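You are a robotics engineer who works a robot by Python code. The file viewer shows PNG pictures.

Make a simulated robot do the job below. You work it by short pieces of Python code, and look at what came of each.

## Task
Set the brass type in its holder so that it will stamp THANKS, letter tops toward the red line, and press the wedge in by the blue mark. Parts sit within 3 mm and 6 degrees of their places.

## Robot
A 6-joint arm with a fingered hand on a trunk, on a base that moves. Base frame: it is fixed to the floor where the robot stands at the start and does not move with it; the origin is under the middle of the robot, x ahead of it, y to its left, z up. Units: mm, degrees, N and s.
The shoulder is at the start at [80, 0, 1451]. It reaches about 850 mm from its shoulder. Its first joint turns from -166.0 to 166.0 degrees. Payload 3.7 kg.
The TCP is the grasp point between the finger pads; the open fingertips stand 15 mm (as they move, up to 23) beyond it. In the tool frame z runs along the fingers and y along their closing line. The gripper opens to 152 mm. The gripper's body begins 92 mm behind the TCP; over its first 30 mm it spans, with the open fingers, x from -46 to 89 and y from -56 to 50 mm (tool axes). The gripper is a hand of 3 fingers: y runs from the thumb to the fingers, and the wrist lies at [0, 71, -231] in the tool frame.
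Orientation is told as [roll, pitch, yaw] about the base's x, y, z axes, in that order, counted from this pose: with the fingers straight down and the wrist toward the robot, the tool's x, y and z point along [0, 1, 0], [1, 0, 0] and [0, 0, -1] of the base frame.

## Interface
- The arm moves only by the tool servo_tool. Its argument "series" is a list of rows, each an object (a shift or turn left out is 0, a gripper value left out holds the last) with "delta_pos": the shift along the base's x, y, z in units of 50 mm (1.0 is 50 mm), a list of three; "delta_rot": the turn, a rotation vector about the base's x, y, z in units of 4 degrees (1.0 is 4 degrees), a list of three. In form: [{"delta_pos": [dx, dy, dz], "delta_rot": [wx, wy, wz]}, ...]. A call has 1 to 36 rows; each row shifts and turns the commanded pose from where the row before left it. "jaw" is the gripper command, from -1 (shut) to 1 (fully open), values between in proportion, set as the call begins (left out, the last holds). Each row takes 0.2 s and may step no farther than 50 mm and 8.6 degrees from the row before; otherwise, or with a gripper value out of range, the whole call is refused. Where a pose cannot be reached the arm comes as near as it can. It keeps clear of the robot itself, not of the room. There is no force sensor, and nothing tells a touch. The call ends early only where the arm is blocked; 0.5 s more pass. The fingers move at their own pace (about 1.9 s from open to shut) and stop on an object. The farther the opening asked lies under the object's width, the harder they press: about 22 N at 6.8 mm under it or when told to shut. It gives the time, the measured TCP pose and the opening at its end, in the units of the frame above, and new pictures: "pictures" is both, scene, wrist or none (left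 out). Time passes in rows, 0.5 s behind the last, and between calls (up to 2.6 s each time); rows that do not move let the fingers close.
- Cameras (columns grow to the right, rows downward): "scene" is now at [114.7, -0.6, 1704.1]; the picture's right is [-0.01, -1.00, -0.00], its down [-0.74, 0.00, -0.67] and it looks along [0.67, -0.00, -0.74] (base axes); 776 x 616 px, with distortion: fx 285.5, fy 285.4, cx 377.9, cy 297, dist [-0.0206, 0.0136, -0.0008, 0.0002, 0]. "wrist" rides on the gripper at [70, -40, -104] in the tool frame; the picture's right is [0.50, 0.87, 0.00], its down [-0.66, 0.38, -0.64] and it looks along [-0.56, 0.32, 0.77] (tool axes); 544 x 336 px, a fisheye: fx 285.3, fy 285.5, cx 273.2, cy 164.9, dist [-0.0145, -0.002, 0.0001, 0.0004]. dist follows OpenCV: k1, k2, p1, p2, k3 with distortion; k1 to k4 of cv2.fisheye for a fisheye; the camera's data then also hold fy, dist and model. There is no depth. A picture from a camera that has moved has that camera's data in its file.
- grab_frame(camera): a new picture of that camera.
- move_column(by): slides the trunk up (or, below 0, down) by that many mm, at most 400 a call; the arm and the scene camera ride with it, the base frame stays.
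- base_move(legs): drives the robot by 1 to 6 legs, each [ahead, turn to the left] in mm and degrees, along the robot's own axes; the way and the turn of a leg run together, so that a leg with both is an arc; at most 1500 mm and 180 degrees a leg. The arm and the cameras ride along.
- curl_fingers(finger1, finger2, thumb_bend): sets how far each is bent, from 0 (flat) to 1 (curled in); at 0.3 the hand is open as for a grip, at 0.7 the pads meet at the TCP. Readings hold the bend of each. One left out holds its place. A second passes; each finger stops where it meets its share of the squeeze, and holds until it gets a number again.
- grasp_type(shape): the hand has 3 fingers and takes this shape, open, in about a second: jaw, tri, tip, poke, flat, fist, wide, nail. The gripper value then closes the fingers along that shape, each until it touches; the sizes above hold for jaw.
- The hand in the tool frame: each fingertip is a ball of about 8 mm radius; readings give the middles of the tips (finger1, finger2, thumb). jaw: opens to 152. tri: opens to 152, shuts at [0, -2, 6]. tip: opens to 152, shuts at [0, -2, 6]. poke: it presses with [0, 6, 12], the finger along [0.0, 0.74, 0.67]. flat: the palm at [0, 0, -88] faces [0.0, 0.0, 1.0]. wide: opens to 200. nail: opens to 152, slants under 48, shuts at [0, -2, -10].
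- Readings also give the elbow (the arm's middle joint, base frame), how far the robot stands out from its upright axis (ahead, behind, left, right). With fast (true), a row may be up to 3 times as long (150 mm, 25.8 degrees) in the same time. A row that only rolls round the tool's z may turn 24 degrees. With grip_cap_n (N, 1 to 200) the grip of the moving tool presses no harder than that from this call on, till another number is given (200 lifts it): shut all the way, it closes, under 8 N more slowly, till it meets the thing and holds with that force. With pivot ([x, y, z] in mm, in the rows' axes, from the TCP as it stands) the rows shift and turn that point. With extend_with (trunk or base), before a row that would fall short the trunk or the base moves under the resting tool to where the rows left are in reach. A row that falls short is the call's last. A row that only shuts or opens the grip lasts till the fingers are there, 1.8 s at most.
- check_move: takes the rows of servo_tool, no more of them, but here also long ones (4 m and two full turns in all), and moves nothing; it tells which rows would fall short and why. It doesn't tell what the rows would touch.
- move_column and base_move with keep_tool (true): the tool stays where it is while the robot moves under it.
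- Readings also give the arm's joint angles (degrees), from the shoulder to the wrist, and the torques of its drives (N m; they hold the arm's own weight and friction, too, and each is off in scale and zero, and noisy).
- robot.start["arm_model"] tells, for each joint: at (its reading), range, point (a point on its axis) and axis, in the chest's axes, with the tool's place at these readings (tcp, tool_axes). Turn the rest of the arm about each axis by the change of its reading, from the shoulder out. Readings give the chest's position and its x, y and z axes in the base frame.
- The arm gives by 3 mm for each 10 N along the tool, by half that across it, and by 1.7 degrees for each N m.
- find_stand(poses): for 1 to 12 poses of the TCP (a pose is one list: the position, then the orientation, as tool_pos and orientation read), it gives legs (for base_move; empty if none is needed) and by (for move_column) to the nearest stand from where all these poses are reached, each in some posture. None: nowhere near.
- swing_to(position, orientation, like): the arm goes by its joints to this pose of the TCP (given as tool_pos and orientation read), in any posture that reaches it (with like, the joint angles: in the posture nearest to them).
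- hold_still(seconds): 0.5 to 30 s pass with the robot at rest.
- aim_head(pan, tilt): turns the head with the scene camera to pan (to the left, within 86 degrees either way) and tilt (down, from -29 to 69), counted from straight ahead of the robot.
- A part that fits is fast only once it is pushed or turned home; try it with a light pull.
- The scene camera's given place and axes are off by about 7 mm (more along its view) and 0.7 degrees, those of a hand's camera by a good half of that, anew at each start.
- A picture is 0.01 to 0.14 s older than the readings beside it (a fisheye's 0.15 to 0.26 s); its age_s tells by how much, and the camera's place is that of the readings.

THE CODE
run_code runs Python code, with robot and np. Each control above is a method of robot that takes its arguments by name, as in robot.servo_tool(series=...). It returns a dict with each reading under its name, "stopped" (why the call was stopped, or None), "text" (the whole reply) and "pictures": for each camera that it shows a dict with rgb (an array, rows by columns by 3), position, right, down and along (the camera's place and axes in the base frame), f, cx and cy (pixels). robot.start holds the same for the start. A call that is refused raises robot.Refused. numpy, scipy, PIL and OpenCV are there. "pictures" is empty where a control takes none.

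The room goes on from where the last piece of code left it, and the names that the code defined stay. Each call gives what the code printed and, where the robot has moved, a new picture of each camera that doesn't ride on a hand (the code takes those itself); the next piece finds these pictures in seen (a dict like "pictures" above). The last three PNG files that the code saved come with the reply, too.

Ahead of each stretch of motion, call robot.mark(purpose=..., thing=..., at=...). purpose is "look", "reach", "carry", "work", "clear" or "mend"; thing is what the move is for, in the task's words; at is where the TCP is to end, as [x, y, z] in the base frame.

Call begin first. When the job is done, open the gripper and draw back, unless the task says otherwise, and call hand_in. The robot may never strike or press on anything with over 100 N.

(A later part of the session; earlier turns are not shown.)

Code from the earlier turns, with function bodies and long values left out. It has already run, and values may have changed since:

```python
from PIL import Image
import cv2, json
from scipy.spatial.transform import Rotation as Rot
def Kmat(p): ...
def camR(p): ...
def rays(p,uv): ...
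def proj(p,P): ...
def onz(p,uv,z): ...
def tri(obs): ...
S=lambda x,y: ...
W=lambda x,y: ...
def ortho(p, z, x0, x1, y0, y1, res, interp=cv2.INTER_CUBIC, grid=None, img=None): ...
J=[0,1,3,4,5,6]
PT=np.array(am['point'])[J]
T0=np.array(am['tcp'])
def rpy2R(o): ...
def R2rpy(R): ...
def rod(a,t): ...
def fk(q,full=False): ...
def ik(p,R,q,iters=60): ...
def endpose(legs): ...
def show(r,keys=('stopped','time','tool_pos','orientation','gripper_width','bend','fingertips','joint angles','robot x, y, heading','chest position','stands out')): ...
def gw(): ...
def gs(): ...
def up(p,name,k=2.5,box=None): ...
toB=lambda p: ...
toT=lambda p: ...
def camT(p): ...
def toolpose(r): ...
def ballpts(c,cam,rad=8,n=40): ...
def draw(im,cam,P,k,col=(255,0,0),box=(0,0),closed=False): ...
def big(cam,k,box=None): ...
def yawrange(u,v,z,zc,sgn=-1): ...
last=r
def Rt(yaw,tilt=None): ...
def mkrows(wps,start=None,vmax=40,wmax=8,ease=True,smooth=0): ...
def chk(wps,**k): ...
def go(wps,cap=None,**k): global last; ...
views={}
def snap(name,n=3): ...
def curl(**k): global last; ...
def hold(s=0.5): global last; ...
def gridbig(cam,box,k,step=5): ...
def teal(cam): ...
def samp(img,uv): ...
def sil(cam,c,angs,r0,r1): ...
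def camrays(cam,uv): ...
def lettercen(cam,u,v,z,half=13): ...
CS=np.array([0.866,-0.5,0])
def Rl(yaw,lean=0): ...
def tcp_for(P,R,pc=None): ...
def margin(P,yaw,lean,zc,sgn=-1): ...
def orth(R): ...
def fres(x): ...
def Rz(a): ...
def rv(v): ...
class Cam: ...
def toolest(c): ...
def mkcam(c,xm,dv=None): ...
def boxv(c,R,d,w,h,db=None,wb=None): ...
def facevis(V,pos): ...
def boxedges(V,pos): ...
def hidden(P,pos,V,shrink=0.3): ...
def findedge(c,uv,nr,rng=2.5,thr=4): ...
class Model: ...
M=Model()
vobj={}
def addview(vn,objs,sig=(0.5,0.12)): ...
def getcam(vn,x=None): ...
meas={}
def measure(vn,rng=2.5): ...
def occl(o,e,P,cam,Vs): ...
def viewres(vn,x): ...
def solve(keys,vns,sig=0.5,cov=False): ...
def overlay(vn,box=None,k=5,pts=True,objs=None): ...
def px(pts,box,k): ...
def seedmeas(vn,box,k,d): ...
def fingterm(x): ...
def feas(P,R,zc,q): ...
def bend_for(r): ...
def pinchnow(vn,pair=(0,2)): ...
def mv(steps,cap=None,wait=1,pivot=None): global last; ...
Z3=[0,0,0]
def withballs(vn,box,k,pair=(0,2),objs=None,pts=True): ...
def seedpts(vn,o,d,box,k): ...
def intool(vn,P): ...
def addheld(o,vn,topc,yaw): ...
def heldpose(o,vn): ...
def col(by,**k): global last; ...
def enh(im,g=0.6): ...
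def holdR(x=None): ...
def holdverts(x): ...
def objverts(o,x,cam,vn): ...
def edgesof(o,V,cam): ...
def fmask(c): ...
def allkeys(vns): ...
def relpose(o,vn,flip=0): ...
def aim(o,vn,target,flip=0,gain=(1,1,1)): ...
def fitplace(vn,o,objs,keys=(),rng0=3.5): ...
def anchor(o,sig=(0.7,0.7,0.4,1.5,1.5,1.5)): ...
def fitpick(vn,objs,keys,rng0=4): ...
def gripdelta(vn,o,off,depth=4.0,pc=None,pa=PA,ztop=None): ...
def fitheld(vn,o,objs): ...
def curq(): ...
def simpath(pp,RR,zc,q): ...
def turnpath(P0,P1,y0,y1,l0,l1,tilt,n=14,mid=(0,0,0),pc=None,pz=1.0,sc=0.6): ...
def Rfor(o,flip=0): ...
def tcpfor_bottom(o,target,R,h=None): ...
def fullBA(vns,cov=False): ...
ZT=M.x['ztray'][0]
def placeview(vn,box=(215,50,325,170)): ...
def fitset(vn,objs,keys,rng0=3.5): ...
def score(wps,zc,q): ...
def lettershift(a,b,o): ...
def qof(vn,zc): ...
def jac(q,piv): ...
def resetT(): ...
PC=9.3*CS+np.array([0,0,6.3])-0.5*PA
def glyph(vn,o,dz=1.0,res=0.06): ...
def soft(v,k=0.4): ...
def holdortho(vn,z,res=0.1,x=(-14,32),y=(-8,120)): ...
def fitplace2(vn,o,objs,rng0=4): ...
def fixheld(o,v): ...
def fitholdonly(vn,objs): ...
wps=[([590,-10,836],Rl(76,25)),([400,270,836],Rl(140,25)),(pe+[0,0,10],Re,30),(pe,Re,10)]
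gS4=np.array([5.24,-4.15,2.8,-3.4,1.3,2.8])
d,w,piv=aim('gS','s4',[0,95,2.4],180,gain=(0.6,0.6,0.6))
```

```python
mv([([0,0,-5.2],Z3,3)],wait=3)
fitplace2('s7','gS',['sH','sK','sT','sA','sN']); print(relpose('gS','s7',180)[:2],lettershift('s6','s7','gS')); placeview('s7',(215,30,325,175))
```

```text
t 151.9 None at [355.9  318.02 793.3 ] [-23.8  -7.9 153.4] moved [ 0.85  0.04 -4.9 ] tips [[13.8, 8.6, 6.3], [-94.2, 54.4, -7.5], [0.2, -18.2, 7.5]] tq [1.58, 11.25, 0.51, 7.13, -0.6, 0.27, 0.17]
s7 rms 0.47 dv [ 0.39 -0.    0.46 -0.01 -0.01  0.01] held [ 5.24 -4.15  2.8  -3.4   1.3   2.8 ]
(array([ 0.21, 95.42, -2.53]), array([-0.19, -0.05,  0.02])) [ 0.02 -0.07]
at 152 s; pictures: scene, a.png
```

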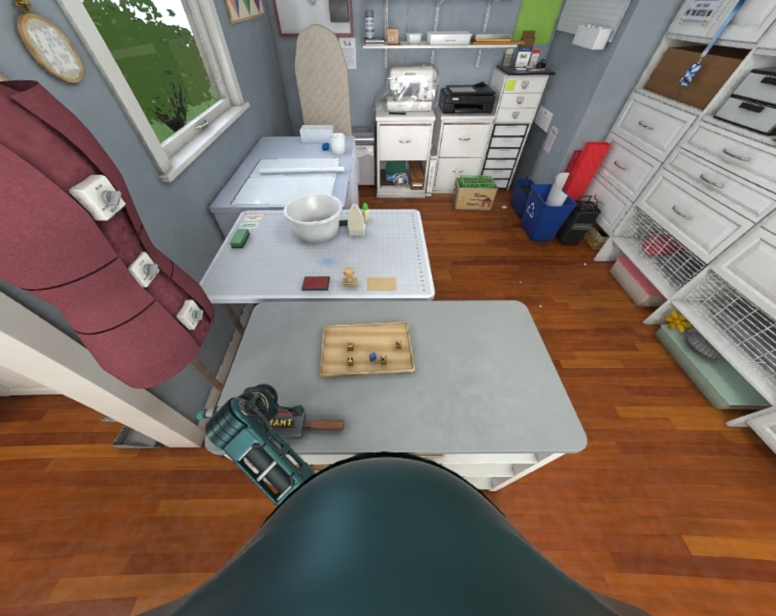

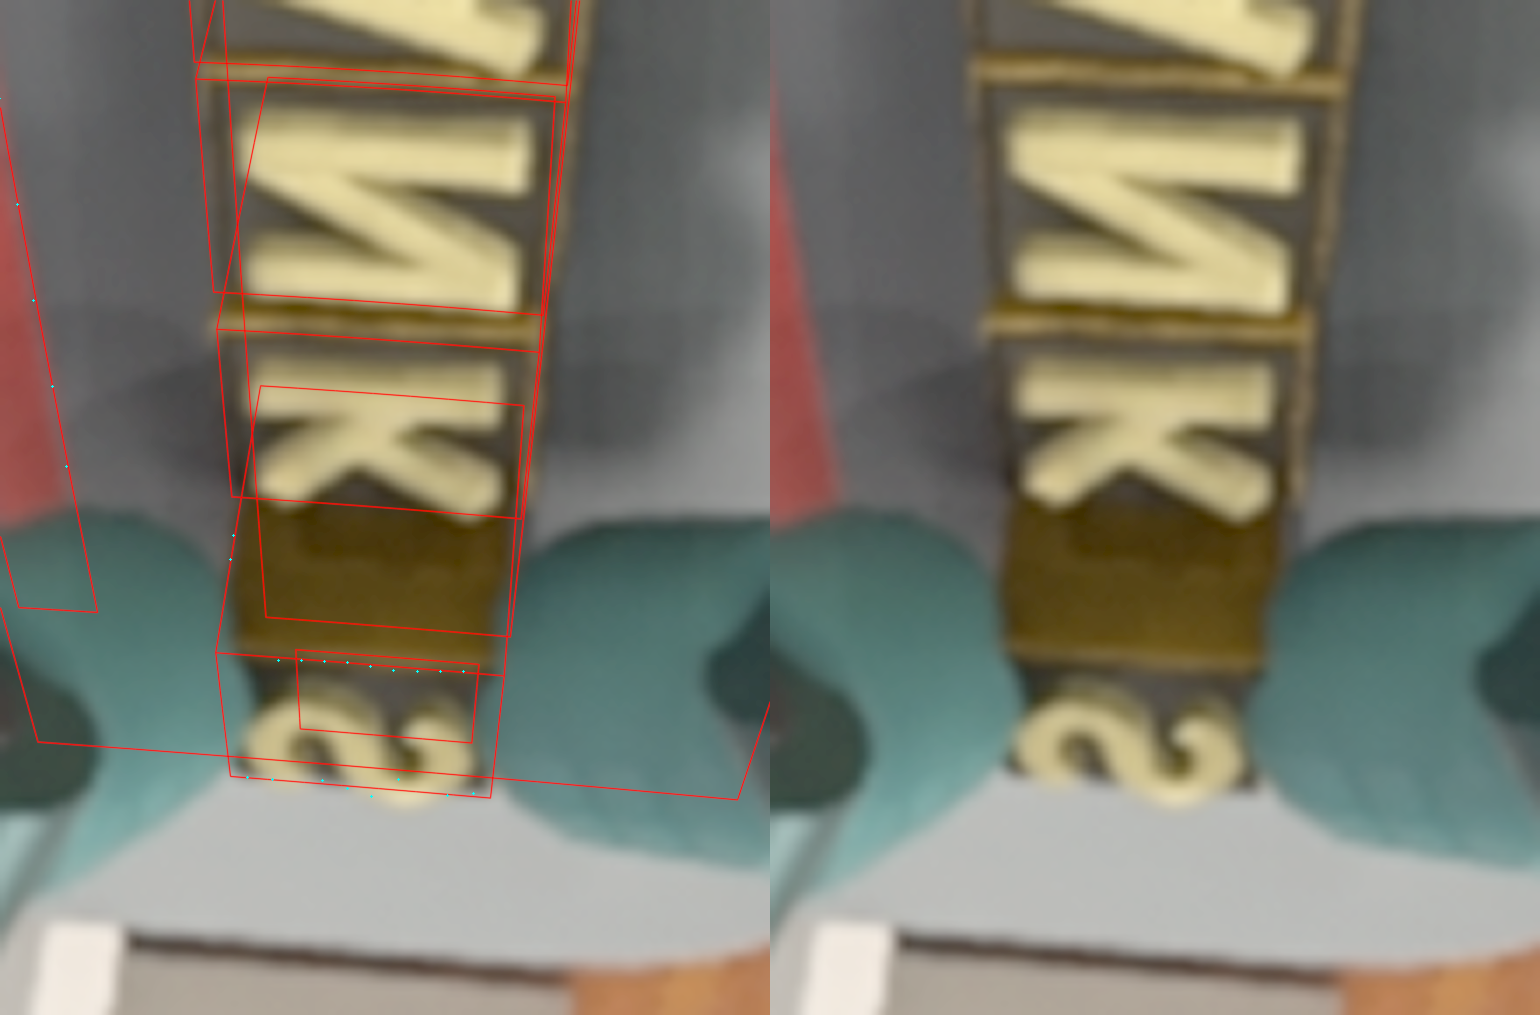

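```python
mv([([0,-1.5,-5.3],Z3,2),([0,-4.4,0],Z3,4)],wait=3)
M.x['sK'][1]=73.2
fitplace2('s8','gS',['sH','sK','sT','sA','sN']); print(relpose('gS','s8',180)[:2],lettershift('s7','s8','gS')); placeview('s8',(215,30,325,175))
```

```text
t 153.8 None at [355.92 310.85 788.9 ] [-23.8  -7.9 153.4] moved [ 0.03 -7.17 -4.4 ] tips [[13.8, 8.6, 6.3], [-94.2, 54.4, -7.5], [0.2, -18.2, 7.5]] tq [1.7, 11.52, 0.62, 7.07, -0.63, 0.24, 0.19]
s8 rms 0.45 dv [ 0.1  -0.04  0.23 -0.01 -0.02  0.01] held [ 5.24 -4.15  2.8  -3.4   1.3   2.8 ]
(array([ 0.29, 88.93, -7.45]), array([-0.19,  0.01,  0.06])) [-0.23 -0.65]
at 154 s; pictures: scene, a.png
```

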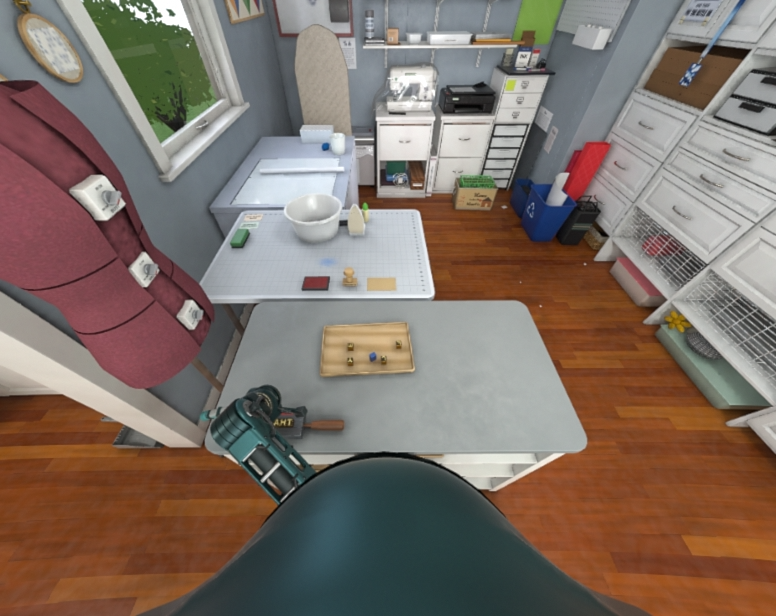

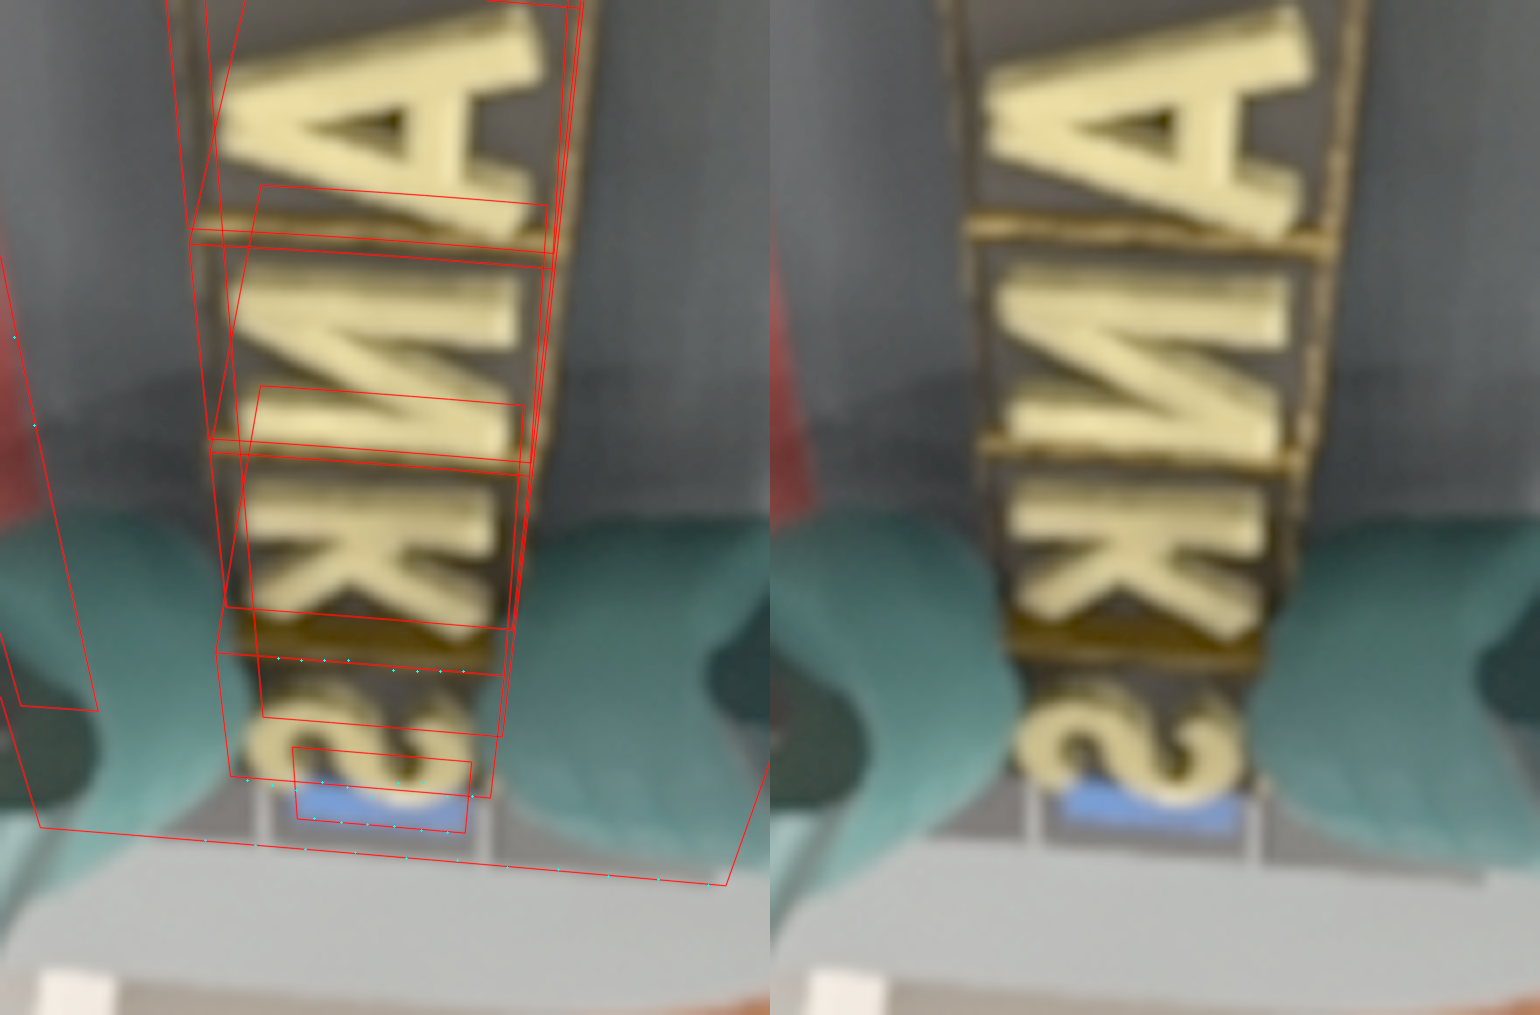

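```python
p,R=toolpose(last)
robot.mark(purpose='clear',thing='type S',at=toB(p+[0,0,32]).tolist())
curl(finger1=0.62,thumb_bend=0.62)
mv([([0,0,10],Z3,1),([0,0,22],Z3,1)],wait=3)
M.add('sS',[0,89.4,0],[0.5,2,1.5])
fitholdonly('s9',['sT','sH','sA','sN','sK','sS'])
Image.fromarray(enh(holdortho('s9',12.3))).save('a.png')
Image.fromarray(enh(big(views['s9'],2,(0,0,544,336)))).save('b.png')
```

```text
t 154.9 None bend [0.62, 0.09, 0.61] tips [[20.0, 12.1, 6.1], [-94.2, 54.4, -7.5], [-0.2, -24.5, 6.2]] w 26.2 at [355.92 310.85 789.2 ] [-23.6  -7.7 153.5]
t 156.0 None at [356.04 311.34 821.3 ] [-23.6  -7.7 153.5] moved [ 0.12  0.49 32.1 ] tips [[20.0, 12.1, 6.1], [-94.2, 54.4, -7.5], [-0.2, -24.5, 6.2]] tq [1.83, 11.36, 0.72, 6.45, -0.51, 0.3, 0.21]
dv [ 0.63  0.29  0.51  0.02 -0.03  0.03]
at 156 s; pictures: scene, a.png, b.png
```

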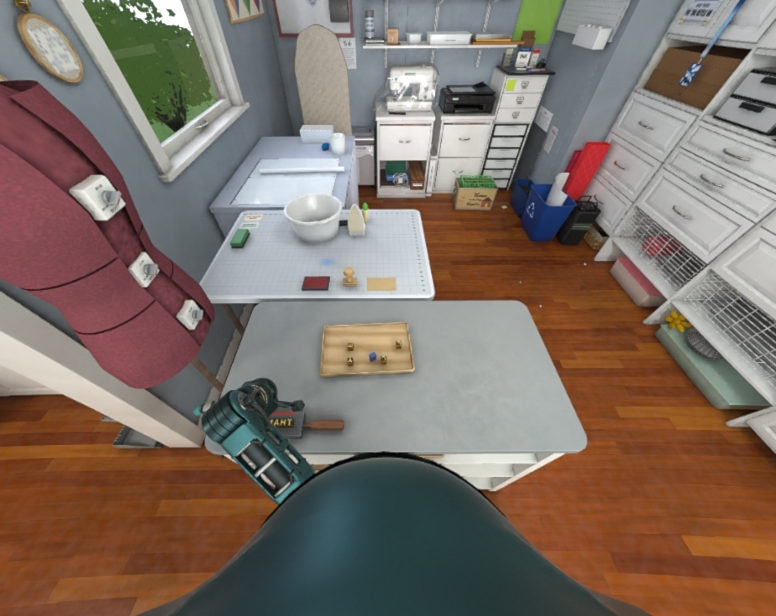

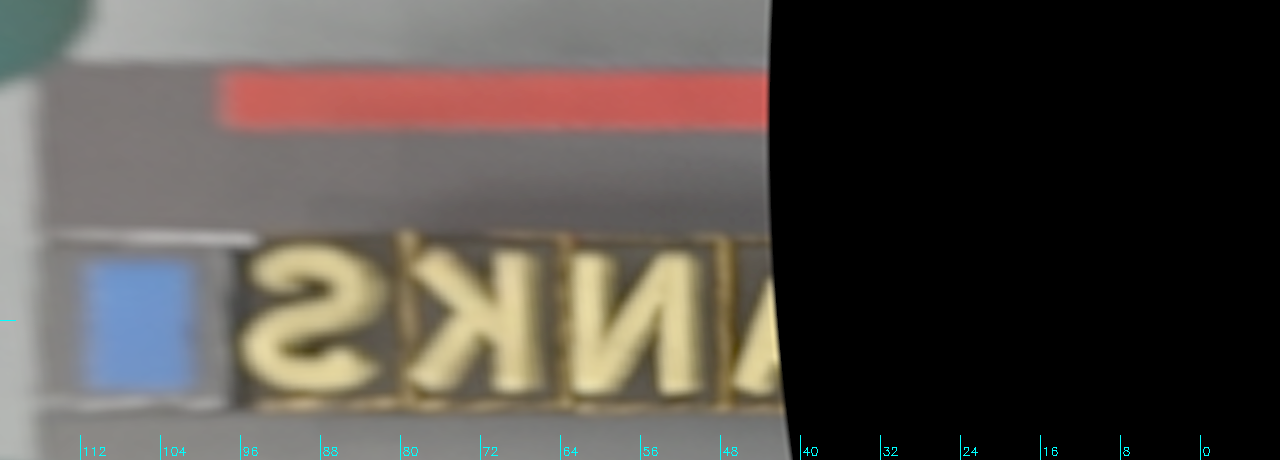

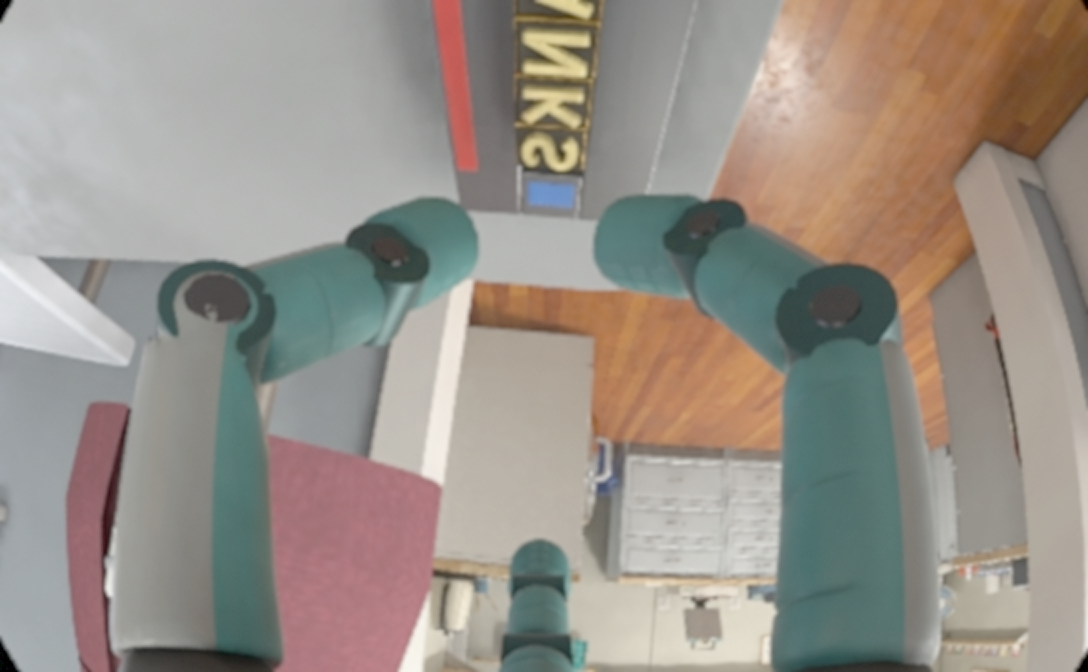

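```python
print(M.x['hd'])
a=M.x['wedge']; ims=[]; names=[]
for vn in views:
    try: cam=getcam(vn)
    except Exception as e: continue
    P=np.array([[a[0],a[1],762.]]); uv=cam.proj(P)[0]; d=P[0]-cam.pos; dist=np.linalg.norm(d)
    if 20<uv[0]<524 and 20<uv[1]<316 and dist<330 and np.dot(d,np.array(cam.d()['along']))>0:
        az=np.degrees(np.arctan2(d[1],d[0])); el=np.degrees(np.arcsin(-d[2]/dist))
        print(vn,uv.round(0),round(dist),'az',round(az),'el',round(el), 'masked',fmask(views[vn])[int(uv[1]),int(uv[0])])
        names.append(vn)
```

```text
[111.77   9.22  22.21  28.41   0.02 112.39 115.66 127.59   7.05  29.99 -22.03 133.42]
v0 [337. 118.] 262 az 114 el 57 masked False
v1 [386.  26.] 189 az 163 el 66 masked False
v1b [386.  26.] 188 az 163 el 66 masked False
v1c [387.  26.] 189 az 163 el 66 masked False
k1 [418. 119.] 178 az 138 el 42 masked False
k2 [428. 145.] 166 az 138 el 36 masked True
k3 [411. 108.] 186 az 138 el 44 masked False
t1 [455. 119.] 192 az 157 el 44 masked False
t2 [473. 136.] 175 az 158 el 40 masked False
t3 [475. 140.] 174 az 157 el 39 masked False
t4 [448. 110.] 195 az 157 el 46 masked False
a1 [458. 101.] 185 az 114 el 41 masked False
a2 [476. 126.] 170 az 114 el 35 masked False
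a3 [452.  91.] 189 az 114 el 43 masked False
n1 [417. 125.] 184 az 56 el 37 masked False
n2 [429. 156.] 174 az 58 el 30 masked True
n3 [412. 111.] 197 az 58 el 39 masked False
at 156 s; pictures: none, as the robot has not moved
```

```python
tiles=[]
for vn in ['v0','v1b','k1','k3','t1','t3','a1','a2','n1','n3']:
    cam=getcam(vn); uv=cam.proj(np.array([[a[0],a[1],762.]]))[0]; x0,y0=int(uv[0])-36,max(0,int(uv[1])-36)
    box=(x0,y0,x0+72,y0+72)
    im=big(views[vn],5,box).copy(); cv2.putText(im,vn,(5,15),0,0.6,(255,255,255),1); tiles.append(im)
Image.fromarray(np.vstack([np.hstack(tiles[:5]),np.hstack(tiles[5:])])).save('a.png')
```

```text
at 156 s; pictures: a.png
```

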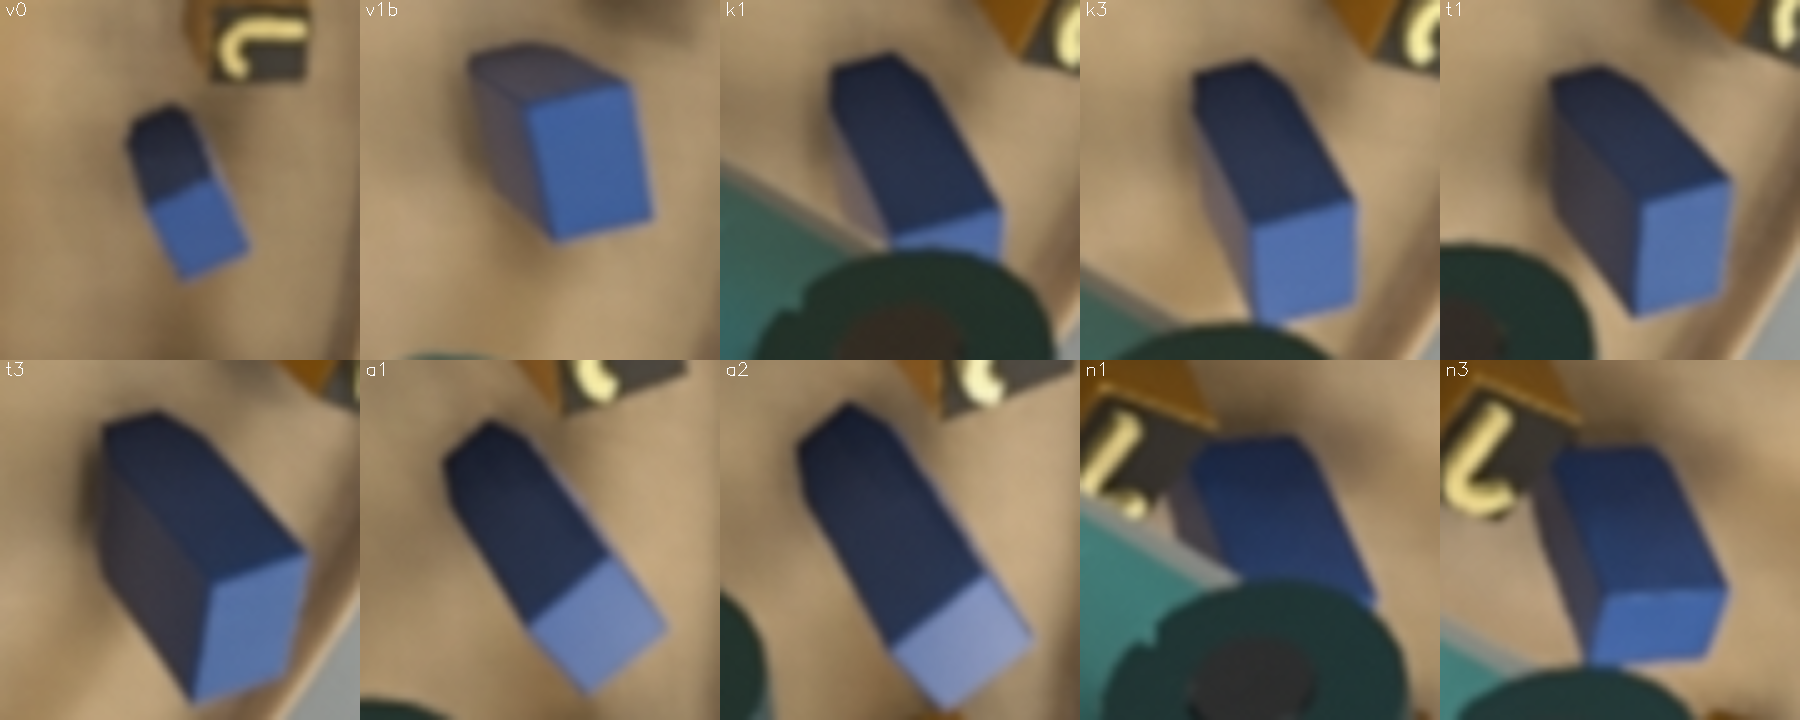

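```python
def wedgev(c,R,s):
    d,w,h,w2,h1,wb,off,db=s
    L=[]
    for z,ww,o,dd in((0,w,0,d),(-h1,w2,0,d),(-h,wb,off,db)):
        L+=[[-dd/2,-ww/2+o,z],[dd/2,-ww/2+o,z],[dd/2,ww/2+o,z],[-dd/2,ww/2+o,z]]
    return np.array(c)+np.array(L)@R.T
WF=[[0,1,2,3],[8,9,10,11]]+[[i+k,(i+1)%4+k,(i+1)%4+4+k,i+4+k] for k in(0,4) for i in range(4)]
WE=[(i,(i+1)%4) for i in range(4)]+[(i,i+4) for i in range(8)]+[(8+i,8+(i+1)%4) for i in range(4)]
def wedges(V,pos):
    c=V.mean(0); fv=[]
    for f in WF:
        n=np.cross(V[f[2]]-V[f[0]],V[f[3]]-V[f[1]]); n/=np.linalg.norm(n); m=V[f].mean(0)
        if n@(m-c)<0: n=-n
        fv.append(n@(pos-m)/np.linalg.norm(pos-m))
    out=[]
    for e in WE:
        cc=sorted([fv[i] for i,f in enumerate(WF) if e[0] in f and e[1] in f])
        if cc[1]>0.0 and not (0<cc[0]<0.12): 
            if 0<cc[1]<0.12 and cc[0]<0: out.append(e)
            elif cc[1]>=0.12: out.append(e)
    return out
_objverts3=objverts; _edgesof3=edgesof
def objverts(o,x,cam,vn):
    if o=='W': a=x['W']; return wedgev([a[0],a[1],a[3]],Rz(a[2]),x['wd'])
    if o=='gW': a=x[o]; return cam.tp+wedgev(a[:3],rv(a[3:6])@x['_R'+o].reshape(3,3),x['wd'])@cam.tR.T
    if o=='sW': a=x[o]; p,R=holdR(x); return wedgev(p+R@a[:3],R@rv(a[3:6]),x['wd'])
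    return _objverts3(o,x,cam,vn)
def edgesof(o,V,cam):
    if o in('W','gW','sW'): return wedges(V,cam.pos)
    return _edgesof3(o,V,cam)
M.add('W',M.x['wedge'][:4].copy(),[2,2,5,2]); M.add('wd',[17.5,13.4,29.6,13.4,22,9,0,17.5],[2,2,3,2,4,3,2,2])
WV=['v0','v1b','k1','k3','t1','t3','a1','a2','n1','n3']
print([(v,vobj.get(v)) for v in WV])
sv={v:(list(vobj.get(v,[])),meas.get(v)) for v in WV}
for v in WV:
    vobj[v]=['W']+[o for o in sv[v][0] if o in('tJ','tY','tE','tF')]
    if 'dv_'+v not in M.x: addview(v,vobj[v])
for it in range(5):
    for v in WV: measure(v,3 if it<2 else 1.5)
    solve(['W','wd']+(['dv_'+v for v in WV] if it>1 else []),WV,cov=it==4)
tiles=[]
for vn in WV:
    cam=getcam(vn); uv=cam.proj(np.array([[a[0],a[1],762.]]))[0]; x0,y0=int(uv[0])-36,max(0,int(uv[1])-36)
    tiles.append(overlay(vn,(x0,y0,x0+72,y0+72),5))
Image.fromarray(np.vstack([np.hstack(tiles[:5]),np.hstack(tiles[5:])])).save('a.png')
```

```text
[('v0', ['tT', 'tE', 'tY', 'tH', 'tK', 'tA', 'tJ', 'tF', 'tS', 'tN', 'wedge']), ('v1b', None), ('k1', ['tK', 'tA', 'tT2', 'tF', 'tS', 'tJ', 'wedge', 'tE', 'tN']), ('k3', ['tT2', 'tJ', 'tE', 'gK']), ('t1', ['tT2', 'tA', 'tJ', 'tE', 'tY', 'wedge']), ('t3', ['tA', 'tJ', 'tE', 'wedge', 'gT']), ('a1', ['tA', 'tS', 'tF', 'tN', 'tJ', 'wedge', 'tE']), ('a2', ['tA', 'tS', 'tF', 'tJ', 'wedge']), ('n1', ['tN', 'tS', 'tF', 'tJ', 'wedge']), ('n3', ['tS', 'tJ', 'tF', 'gN'])]
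W [550.98  17.32 121.43 777.34] +- [0.06 0.06 0.25 0.08]
wd [17.57 13.39 29.63 13.23 23.14  8.42  0.03 17.22] +- [0.08 0.08 0.25 0.15 0.59 0.36 0.12 0.4 ]
dv_v0 [-0.67 -0.49 -0.25 -0.07  0.06  0.03] +- [0.24 0.19 0.34 0.09 0.1  0.07]
dv_v1b [ 0.29 -0.12 -0.02 -0.    0.    0.03] +- [0.26 0.19 0.43 0.11 0.11 0.11]
dv_k1 [ 0.4   0.32 -0.05  0.05 -0.05  0.01] +- [0.15 0.14 0.19 0.09 0.11 0.08]
dv_k3 [ 0.13  0.23 -0.22  0.06 -0.02  0.05] +- [0.17 0.16 0.21 0.1  0.11 0.08]
dv_t1 [-0.03 -0.37 -0.1  -0.04 -0.01  0.04] +- [0.17 0.19 0.23 0.1  0.11 0.09]
dv_t3 [ 0.41 -0.54 -0.39 -0.07 -0.05  0.02] +- [0.16 0.18 0.23 0.1  0.11 0.09]
dv_a1 [-0.04 -0.13 -0.42 -0.05 -0.05  0.01] +- [0.12 0.15 0.28 0.1  0.1  0.07]
dv_a2 [ 0.67  0.12  0.16 -0.06 -0.03 -0.05] +- [0.07 0.13 0.24 0.1  0.09 0.05]
dv_n1 [ 0.93  0.06 -0.06  0.   -0.07  0.03] +- [0.14 0.12 0.15 0.1  0.1  0.09]
dv_n3 [-0.24  0.07  0.13  0.09  0.01 -0.  ] +- [0.2  0.21 0.25 0.1  0.11 0.1 ]
rms {'v0': 0.45, 'v1b': 0.24, 'k1': 0.41, 'k3': 0.43, 't1': 0.35, 't3': 0.33, 'a1': 0.37, 'a2': 0.35, 'n1': 0.41, 'n3': 0.47}
at 156 s; pictures: a.png
```

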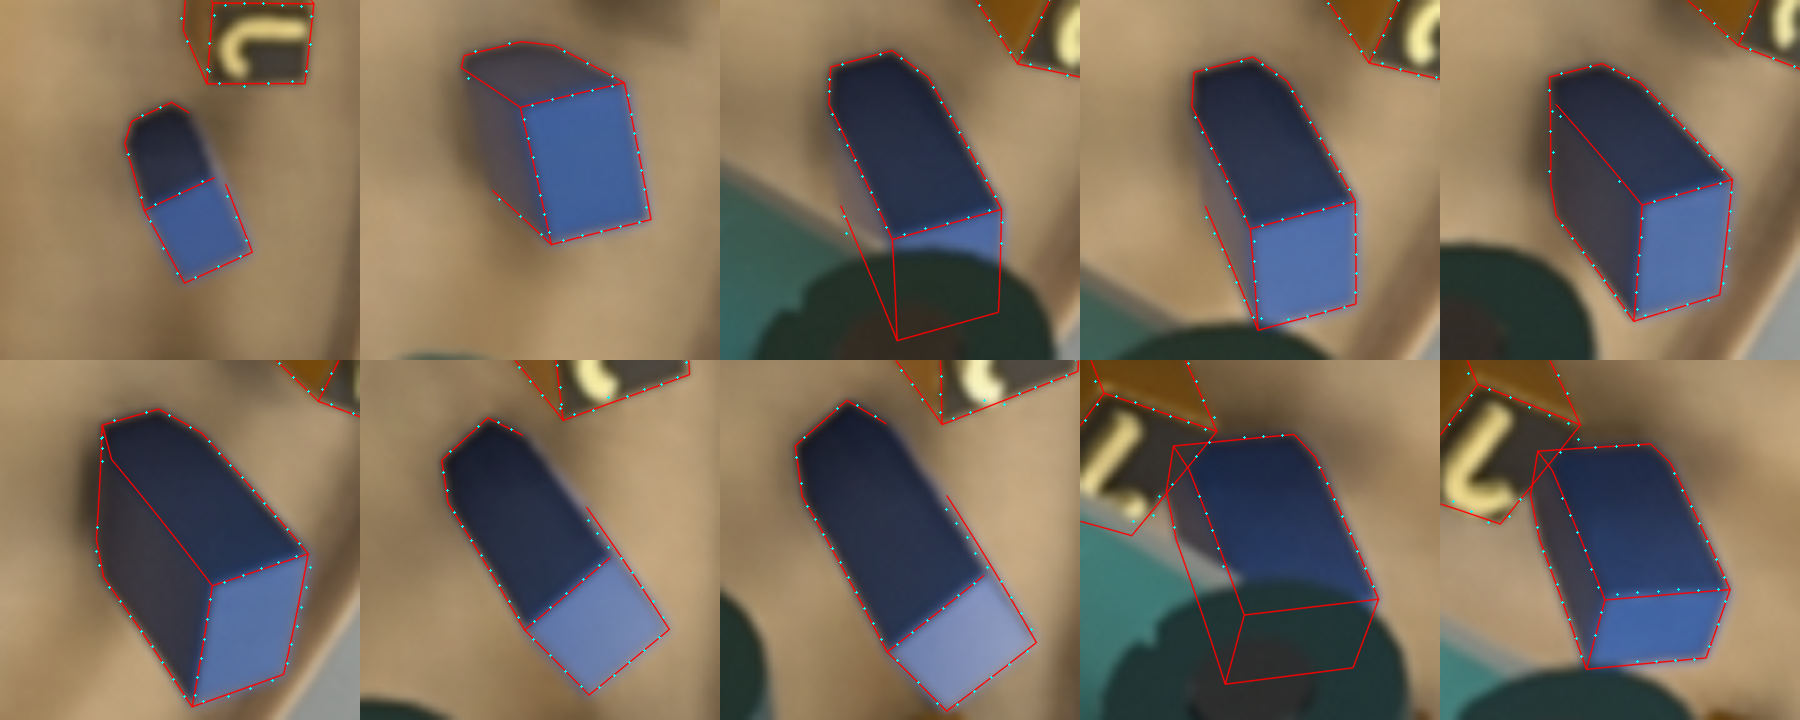

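```python
cam=getcam('s9'); p,Rh=holdR(); print('cam in holder frame',(cam.pos-p)@Rh, 'CS',CS)
W=M.x['W']; zc=last['chest position'][2]; q0=curq()
for lean in (0,10,15,20,25):
    R=Rl(91.4,lean); P=np.array([W[0],W[1],W[3]-6]); tp=tcp_for(P,R)
    R2=Rl(149.7,lean); P2=p+Rh@[0,104.7,19.1-6]; tp2=tcp_for(P2,R2)
    print(lean,'pick',feas(tp,R,zc,q0),feas(tp+[0,0,45],R,zc,q0),'\n   place',feas(tp2,R2,zc,q0),feas(tp2+[0,0,40],R2,zc,q0),'\n   f2',tp+R@[-94,54,-7.5],'cam',tp+R@[70,-40,-104]-P)
print({k:M.x[k] for k in('tJ','tY','tE','tF')})
```

```text
cam in holder frame [ -5.59 -19.34 111.13] CS [ 0.87 -0.5   0.  ]
0 pick [ -81.9     2.42  142.26  -54.46  -82.43 -168.65] None 
   place None None 
   f2 [651.31  78.87 785.14] cam [-61.32 -36.43 110.3 ]
10 pick None None 
   place None None 
   f2 [647.74  76.69 805.37] cam [-76.75 -45.84  96.24]
15 pick None None 
   place None None 
   f2 [644.84  74.92 815.13] cam [-83.62 -50.03  88.08]
20 pick None None 
   place None None 
   f2 [641.22  72.71 824.56] cam [-89.85 -53.84  79.26]
25 pick None None 
   place None None 
   f2 [636.92  70.08 833.59] cam [-95.41 -57.23  69.82]
{'tJ': array([543.02, -15.13, 183.33]), 'tY': array([538.71,  84.97, 181.93]), 'tE': array([590.75,  87.35,  92.28]), 'tF': array([597.43, -62.8 ,   2.29])}
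at 156 s; pictures: none, as the robot has not moved
```

```python
print(q0, last['joint angles'], last['chest position'])
pp,RR_=toolpose(last)
print(fk(q0) if 'fk' in globals() else None, pp)
```

```text
[ -51.1    7.2  115.6  -27.7  -94.2 -101.3] [-51.1, 7.2, 0.0, 115.6, -27.7, -94.2, -101.3] [272.1, -93.3, 1261.5]
(array([ 471.4, -165.9, -563.4]), array([[ 0.,  1.,  0.],
       [ 1., -0., -0.],
       [-0.,  0., -1.]])) [356.04 311.34 821.3 ]
at 156 s; pictures: none, as the robot has not moved
```

```python
am=robot.start['arm_model']; print(am if len(str(am))<2500 else str(am)[:2500]); print(J,PT,T0)
```

```text
{'at': [19.75, 39.25, 0.0, 38.28, -13.89, -115.17, -21.38], 'range': [[-164.0, 164.0], [-66.0, 124.0], [0.0, 0.0], [2.0, 147.0], [-164.0, 164.0], [-115.0, 55.0], [-172.0, 172.0]], 'point': [[79.9, 0.1, 98.3], [80.0, 0.1, 0.1], [140.9, -21.8, -79.2], [308.7, -82.1, -242.0], [378.6, -107.2, -294.4], [542.1, -165.9, -332.8], [497.1, -165.9, -386.4]], 'axis': [[0.0, -0.0001, -1.0], [-0.3379, -0.9412, 0.0], [0.0, 0.0, 0.0], [-0.3379, -0.9412, 0.0], [0.919, -0.33, -0.216], [-0.2793, -0.9312, 0.2344], [-0.6428, 0.0, -0.7661]], 'slides': [False, False, False, False, False, False, False], 'tcp': [471.4, -165.9, -563.4], 'tool_axes': [[0.0001, 1.0, -0.0001], [1.0, -0.0001, 0.0], [0.0, -0.0001, -1.0]]}
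[0, 1, 3, 4, 5, 6] [[  79.9    0.1   98.3]
 [  80.     0.1    0.1]
 [ 308.7  -82.1 -242. ]
 [ 378.6 -107.2 -294.4]
 [ 542.1 -165.9 -332.8]
 [ 497.1 -165.9 -386.4]] [ 471.4 -165.9 -563.4]
at 156 s; pictures: none, as the robot has not moved
```

```python
q0=np.array(am['at'])[J]
qc=curq(); print(fk(qc)[0]+[0,0,zc],toolpose(last)[0])
for lean in (0,10,15,20,25):
    R=Rl(91.4,lean); P=np.array([W[0],W[1],W[3]-6]); tp=tcp_for(P,R)
    R2=Rl(149.7,lean); P2=p+Rh@[0,104.7,19.1-6]; tp2=tcp_for(P2,R2)
    print(lean,'pick',feas(tp,R,zc,qc),feas(tp+[0,0,45],R,zc,qc),'\n   place',feas(tp2,R2,zc,qc),feas(tp2+[0,0,40],R2,zc,qc))
```

```text
[357.38 311.07 820.99] [356.04 311.34 821.3 ]
0 pick [ -11.05   34.47   64.94  -40.65 -103.39  -88.73] [ -11.05   35.47   72.92  -42.45 -110.12  -94.95] 
   place [ -59.47   23.51   86.58  -41.75 -105.12 -103.4 ] [ -59.47   25.45   92.37  -43.45 -110.81 -108.89]
10 pick [  -9.19   26.95   79.22  -36.53 -100.76  -87.9 ] [  -9.19   28.74   86.13  -37.86 -107.69  -93.32] 
   place [ -56.38   17.82   96.62  -35.26 -101.32 -101.43] [ -56.38   20.19  102.15  -36.46 -107.73 -106.2 ]
15 pick [ -8.13  23.5   84.87 -34.19 -98.54 -86.85] [  -8.13   25.53   91.58  -35.26 -105.72  -91.94] 
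   place [ -54.61   15.    100.73  -31.75  -98.73 -100.19] [ -54.61   17.52  106.26  -32.67 -105.54 -104.57]
20 pick [ -6.97  20.15  89.72 -31.74 -95.73 -85.53] [  -6.97   22.34   96.37  -32.52 -103.22  -90.3 ] 
   place [-52.68  12.19 104.25 -28.09 -95.63 -98.89] [ -52.68   14.79  109.86  -28.72 -102.85 -102.85]
25 pick [ -5.72  16.89  93.82 -29.21 -92.32 -84.03] [  -5.72   19.17  100.53  -29.7  -100.15  -88.48] 
   place [-50.6    9.4  107.16 -24.32 -91.98 -97.64] [ -50.59   12.04  112.9   -24.67  -99.6  -101.13]
at 156 s; pictures: none, as the robot has not moved
```

```python
R=Rl(W[2]-30,15); P=np.array([W[0],W[1],W[3]+14]); tp=tcp_for(P,R)
wps=[(np.array([385,272,834.]),Rl(143,22)),(tp+[-18,26,26],Rl(W[2]-27,15)),(tp,R,25)]
chk(wps)
robot.mark(purpose='reach',thing='wedge',at=toB(tcp_for([W[0],W[1],W[3]-6],R)).tolist())
go(wps); hold(0.6)
fitpick('w1',['W','tJ','tY','tE','tF'],['W'])
d,dy,pv=gripdelta('w1','W',0,depth=6,ztop=M.x['W'][3])
Image.fromarray(enh(withballs('w1',(150,20,400,220),5))).save('a.png')
```

```text
11 rows: every row is in reach
fingertips at the last pose, as now bent (base frame): [[781.0, -274.0, 791.0], [895.0, -279.0, 834.0], [786.0, -315.0, 790.0]]
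t 158.7 at [557.29  21.26 798.7 ] [-12.7  -7.7  92.4] err [ 0.3  -0.32 -1.13] [0.25 0.37 0.16] q [-7.7, 24.4, 0.0, 87.5, -34.2, -101.6, -89.3]
t 159.3 bend [0.62, 0.09, 0.61] tips [[20.0, 12.1, 6.1], [-94.2, 54.4, -7.5], [-0.2, -24.5, 6.2]] at [557.04  21.59 798.9 ] [-12.7  -7.7  92.4]
w1 rms 0.45 dv [ 0.66  0.03 -0.45  0.08 -0.07 -0.04] [('W', array([551.07,  17.27, 121.21, 777.18]))]
to go [ -1.18   0.08 -18.64] along pinch 0.56 yaw -0.34
at 159 s; pictures: scene, a.png
```

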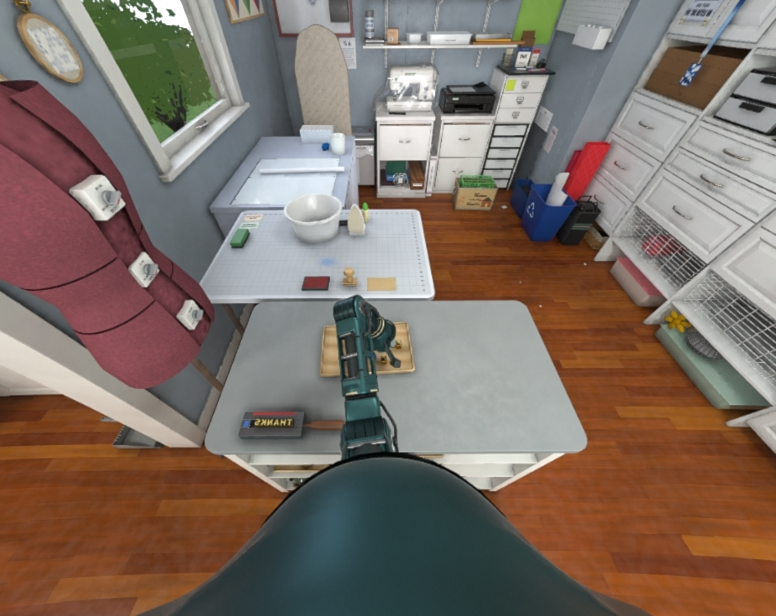

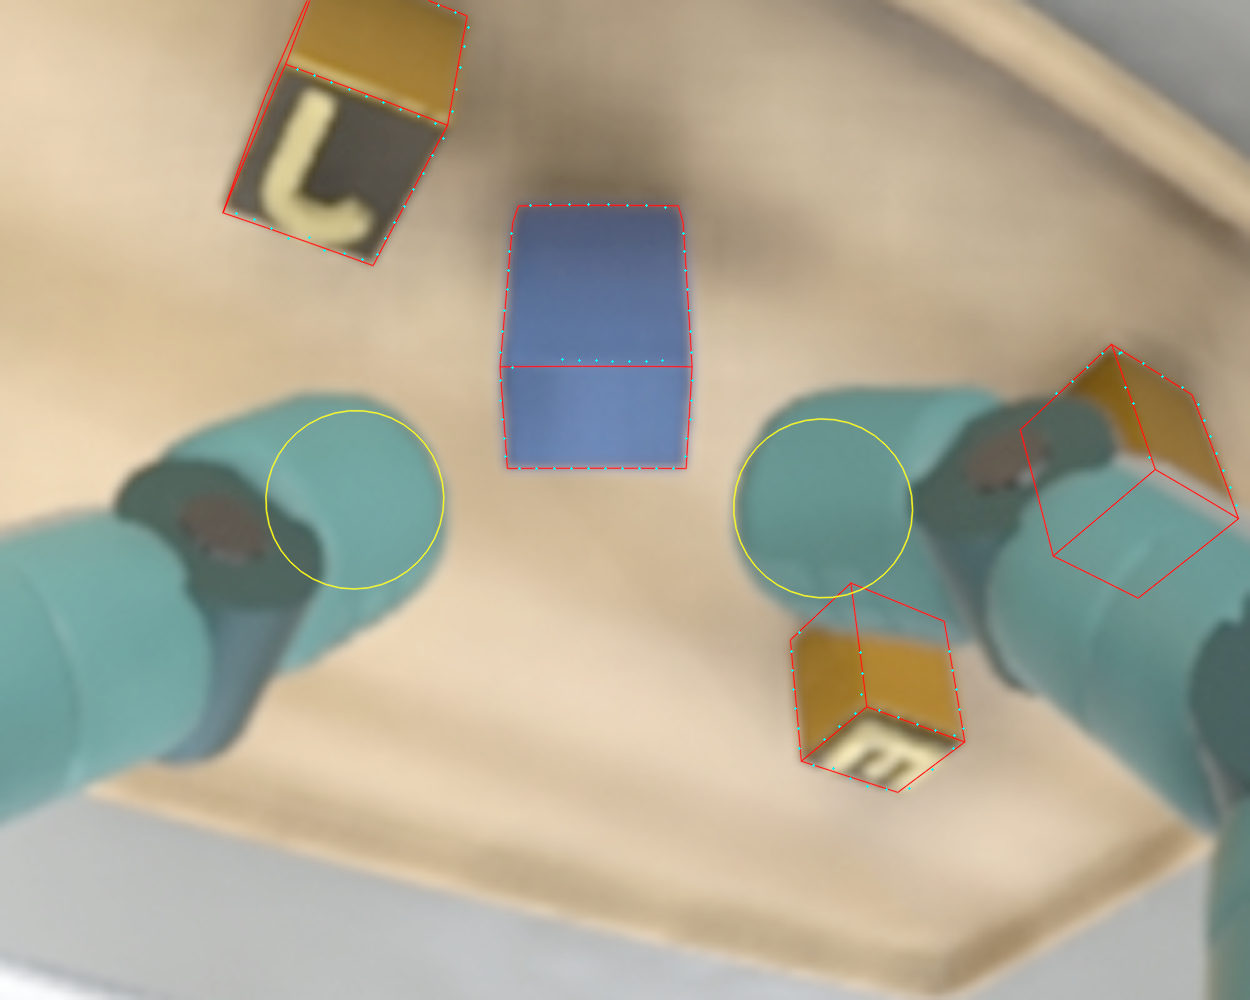

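```python
cam=getcam('w1'); tips=views['w1']['tips']; aJ=M.x['tJ']
def dbox(P,c,yaw,d,w,ztop):
    l=(np.atleast_2d(P)-[c[0],c[1],ztop])@Rz(yaw); e=np.c_[np.maximum(np.abs(l[:,0])-d/2,0),np.maximum(np.abs(l[:,1])-w/2,0),np.maximum(l[:,2],0)]
    return np.linalg.norm(e,axis=1)
for depth in (3.5,4,5,6):
  for ang in (30,45,60):
    dd=d+[0,0,6-depth]; b=cam.tp+dd+cam.tR@tips[2]
    dirn=cam.tR@np.array([0,-np.sin(np.radians(ang)),-np.cos(np.radians(ang))])
    L=b+np.outer(np.linspace(0,25,26),dirn)
    print(depth,ang,b,'min dist to J',dbox(L,aJ,aJ[2],18,16,ZT).min().round(1))
print(M.x['fing'])
```

```text
3.5 30 [559.65  -1.88 772.92] min dist to J 10.2
3.5 45 [559.65  -1.88 772.92] min dist to J 10.0
3.5 60 [559.65  -1.88 772.92] min dist to J 9.7
4 30 [559.65  -1.88 772.42] min dist to J 10.0
4 45 [559.65  -1.88 772.42] min dist to J 9.7
4 60 [559.65  -1.88 772.42] min dist to J 9.4
5 30 [559.65  -1.88 771.42] min dist to J 9.5
5 45 [559.65  -1.88 771.42] min dist to J 9.2
5 60 [559.65  -1.88 771.42] min dist to J 8.9
6 30 [559.65  -1.88 770.42] min dist to J 9.1
6 45 [559.65  -1.88 770.42] min dist to J 8.8
6 60 [559.65  -1.88 770.42] min dist to J 8.5
[10.75  1.74  5.78  5.91  1.52]
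at 159 s; pictures: none, as the robot has not moved
```

```python
d,dy,pv=gripdelta('w1','W',0,depth=3.8,ztop=M.x['W'][3])
d=d+0.35*np.array([0.853,0.521,0])
robot.mark(purpose='reach',thing='wedge',at=toB(toolpose(last)[0]+d).tolist())
mv([([d[0],d[1],-6],Z3,1),([0,0,d[2]+6],Z3,2)],wait=3)
fitpick('w2',['W','tJ','tY','tE','tF'],['W'])
d,dy,pv=gripdelta('w2','W',0,depth=4,ztop=M.x['W'][3])
Image.fromarray(enh(withballs('w2',(170,40,370,200),6))).save('a.png')
```

```text
to go [ -1.18   0.08 -16.44] along pinch 0.57 yaw -0.34
t 160.5 None at [557.    21.68 783.7 ] [-12.7  -7.7  92.4] moved [ -0.04   0.09 -15.2 ] tips [[20.0, 12.1, 6.1], [-94.2, 54.4, -7.5], [-0.2, -24.5, 6.2]] tq [1.69, 16.93, 0.56, 7.27, -0.75, 0.04, 0.16]
w2 rms 0.45 dv [ 0.15 -0.21 -0.4   0.08 -0.01 -0.03] [('W', array([551.09,  17.27, 121.01, 777.19]))]
to go [-0.84 -0.09 -1.3 ] along pinch 0.35 yaw -0.57
at 161 s; pictures: scene, a.png
```

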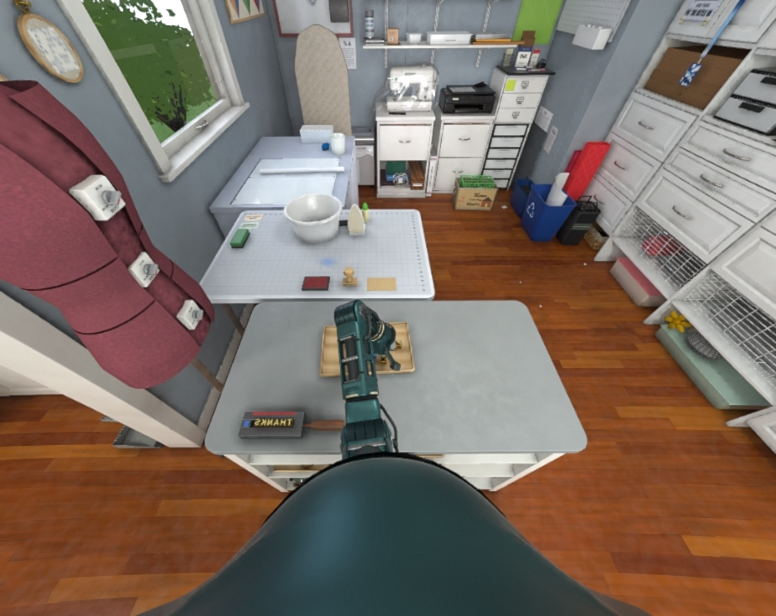

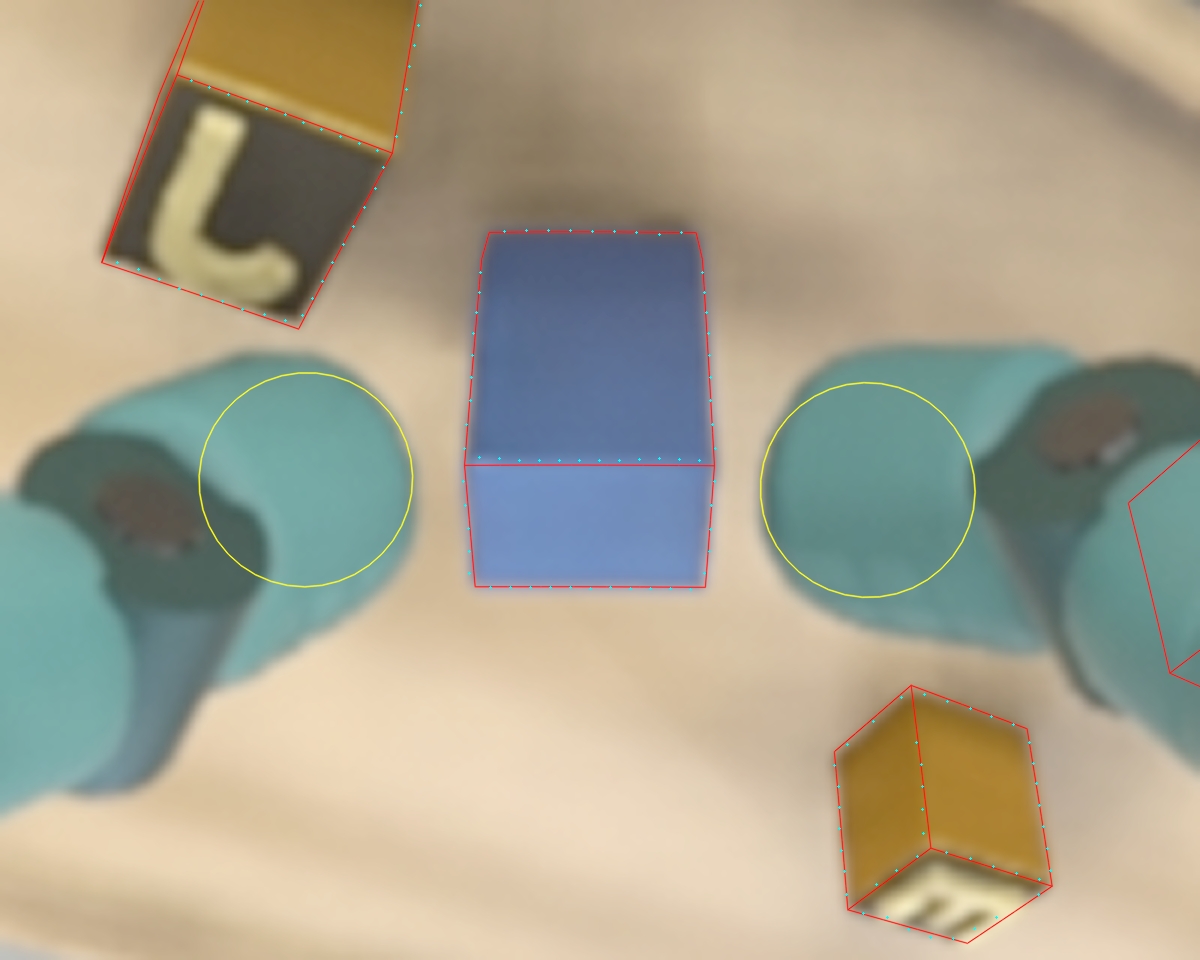

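```python
mv([([-0.4,0,-1.4],Z3,1)],wait=0)
curl(finger1=0.66,thumb_bend=0.65)
V=snap('w3'); addview('w3',['tJ','tY','tE','tF'])
for it in range(3): measure('w3',3 if it<2 else 1.5); solve(['dv_w3'],['w3'])
addheld('gW','w3',[M.x['W'][0],M.x['W'][1],M.x['W'][3]],M.x['W'][2]); vobj['w3'].append('gW')
for it in range(4): measure('w3',3 if it<2 else 1.5); solve(['gW'],['w3'],cov=it==3)
P,R_=heldpose('gW','w3'); print(P,Rot.from_matrix(R_).as_euler('xyz',degrees=True)); cam=getcam('w3'); print('pinch pt',cam.tp+cam.tR@PC)
Image.fromarray(enh(withballs('w3',(170,40,370,200),6))).save('a.png')
```

```text
t 161.0 None at [556.02  22.45 781.9 ] [-12.7  -7.7  92.4] moved [-0.98  0.77 -1.8 ] tips [[20.0, 12.1, 6.1], [-94.2, 54.4, -7.5], [-0.2, -24.5, 6.2]] tq [1.4, 16.63, 0.73, 7.43, -0.72, 0.07, 0.23]
t 162.3 None bend [0.65, 0.09, 0.66] tips [[14.9, 8.5, 8.0], [-94.2, 54.4, -7.5], [0.0, -17.9, 7.6]] w 15.9 at [556.58  22.15 781.9 ] [-12.7  -7.7  92.4]
gW [ 7.07 -4.4   1.51  0.46 -1.16  1.94] +- [0.3  0.2  0.48 0.9  0.6  0.99]
rms {'w3': 0.43}
[550.54  17.34 778.05] [ -0.78   0.43 118.88]
pinch pt [550.88  17.33 773.17]
at 162 s; pictures: scene, a.png
```

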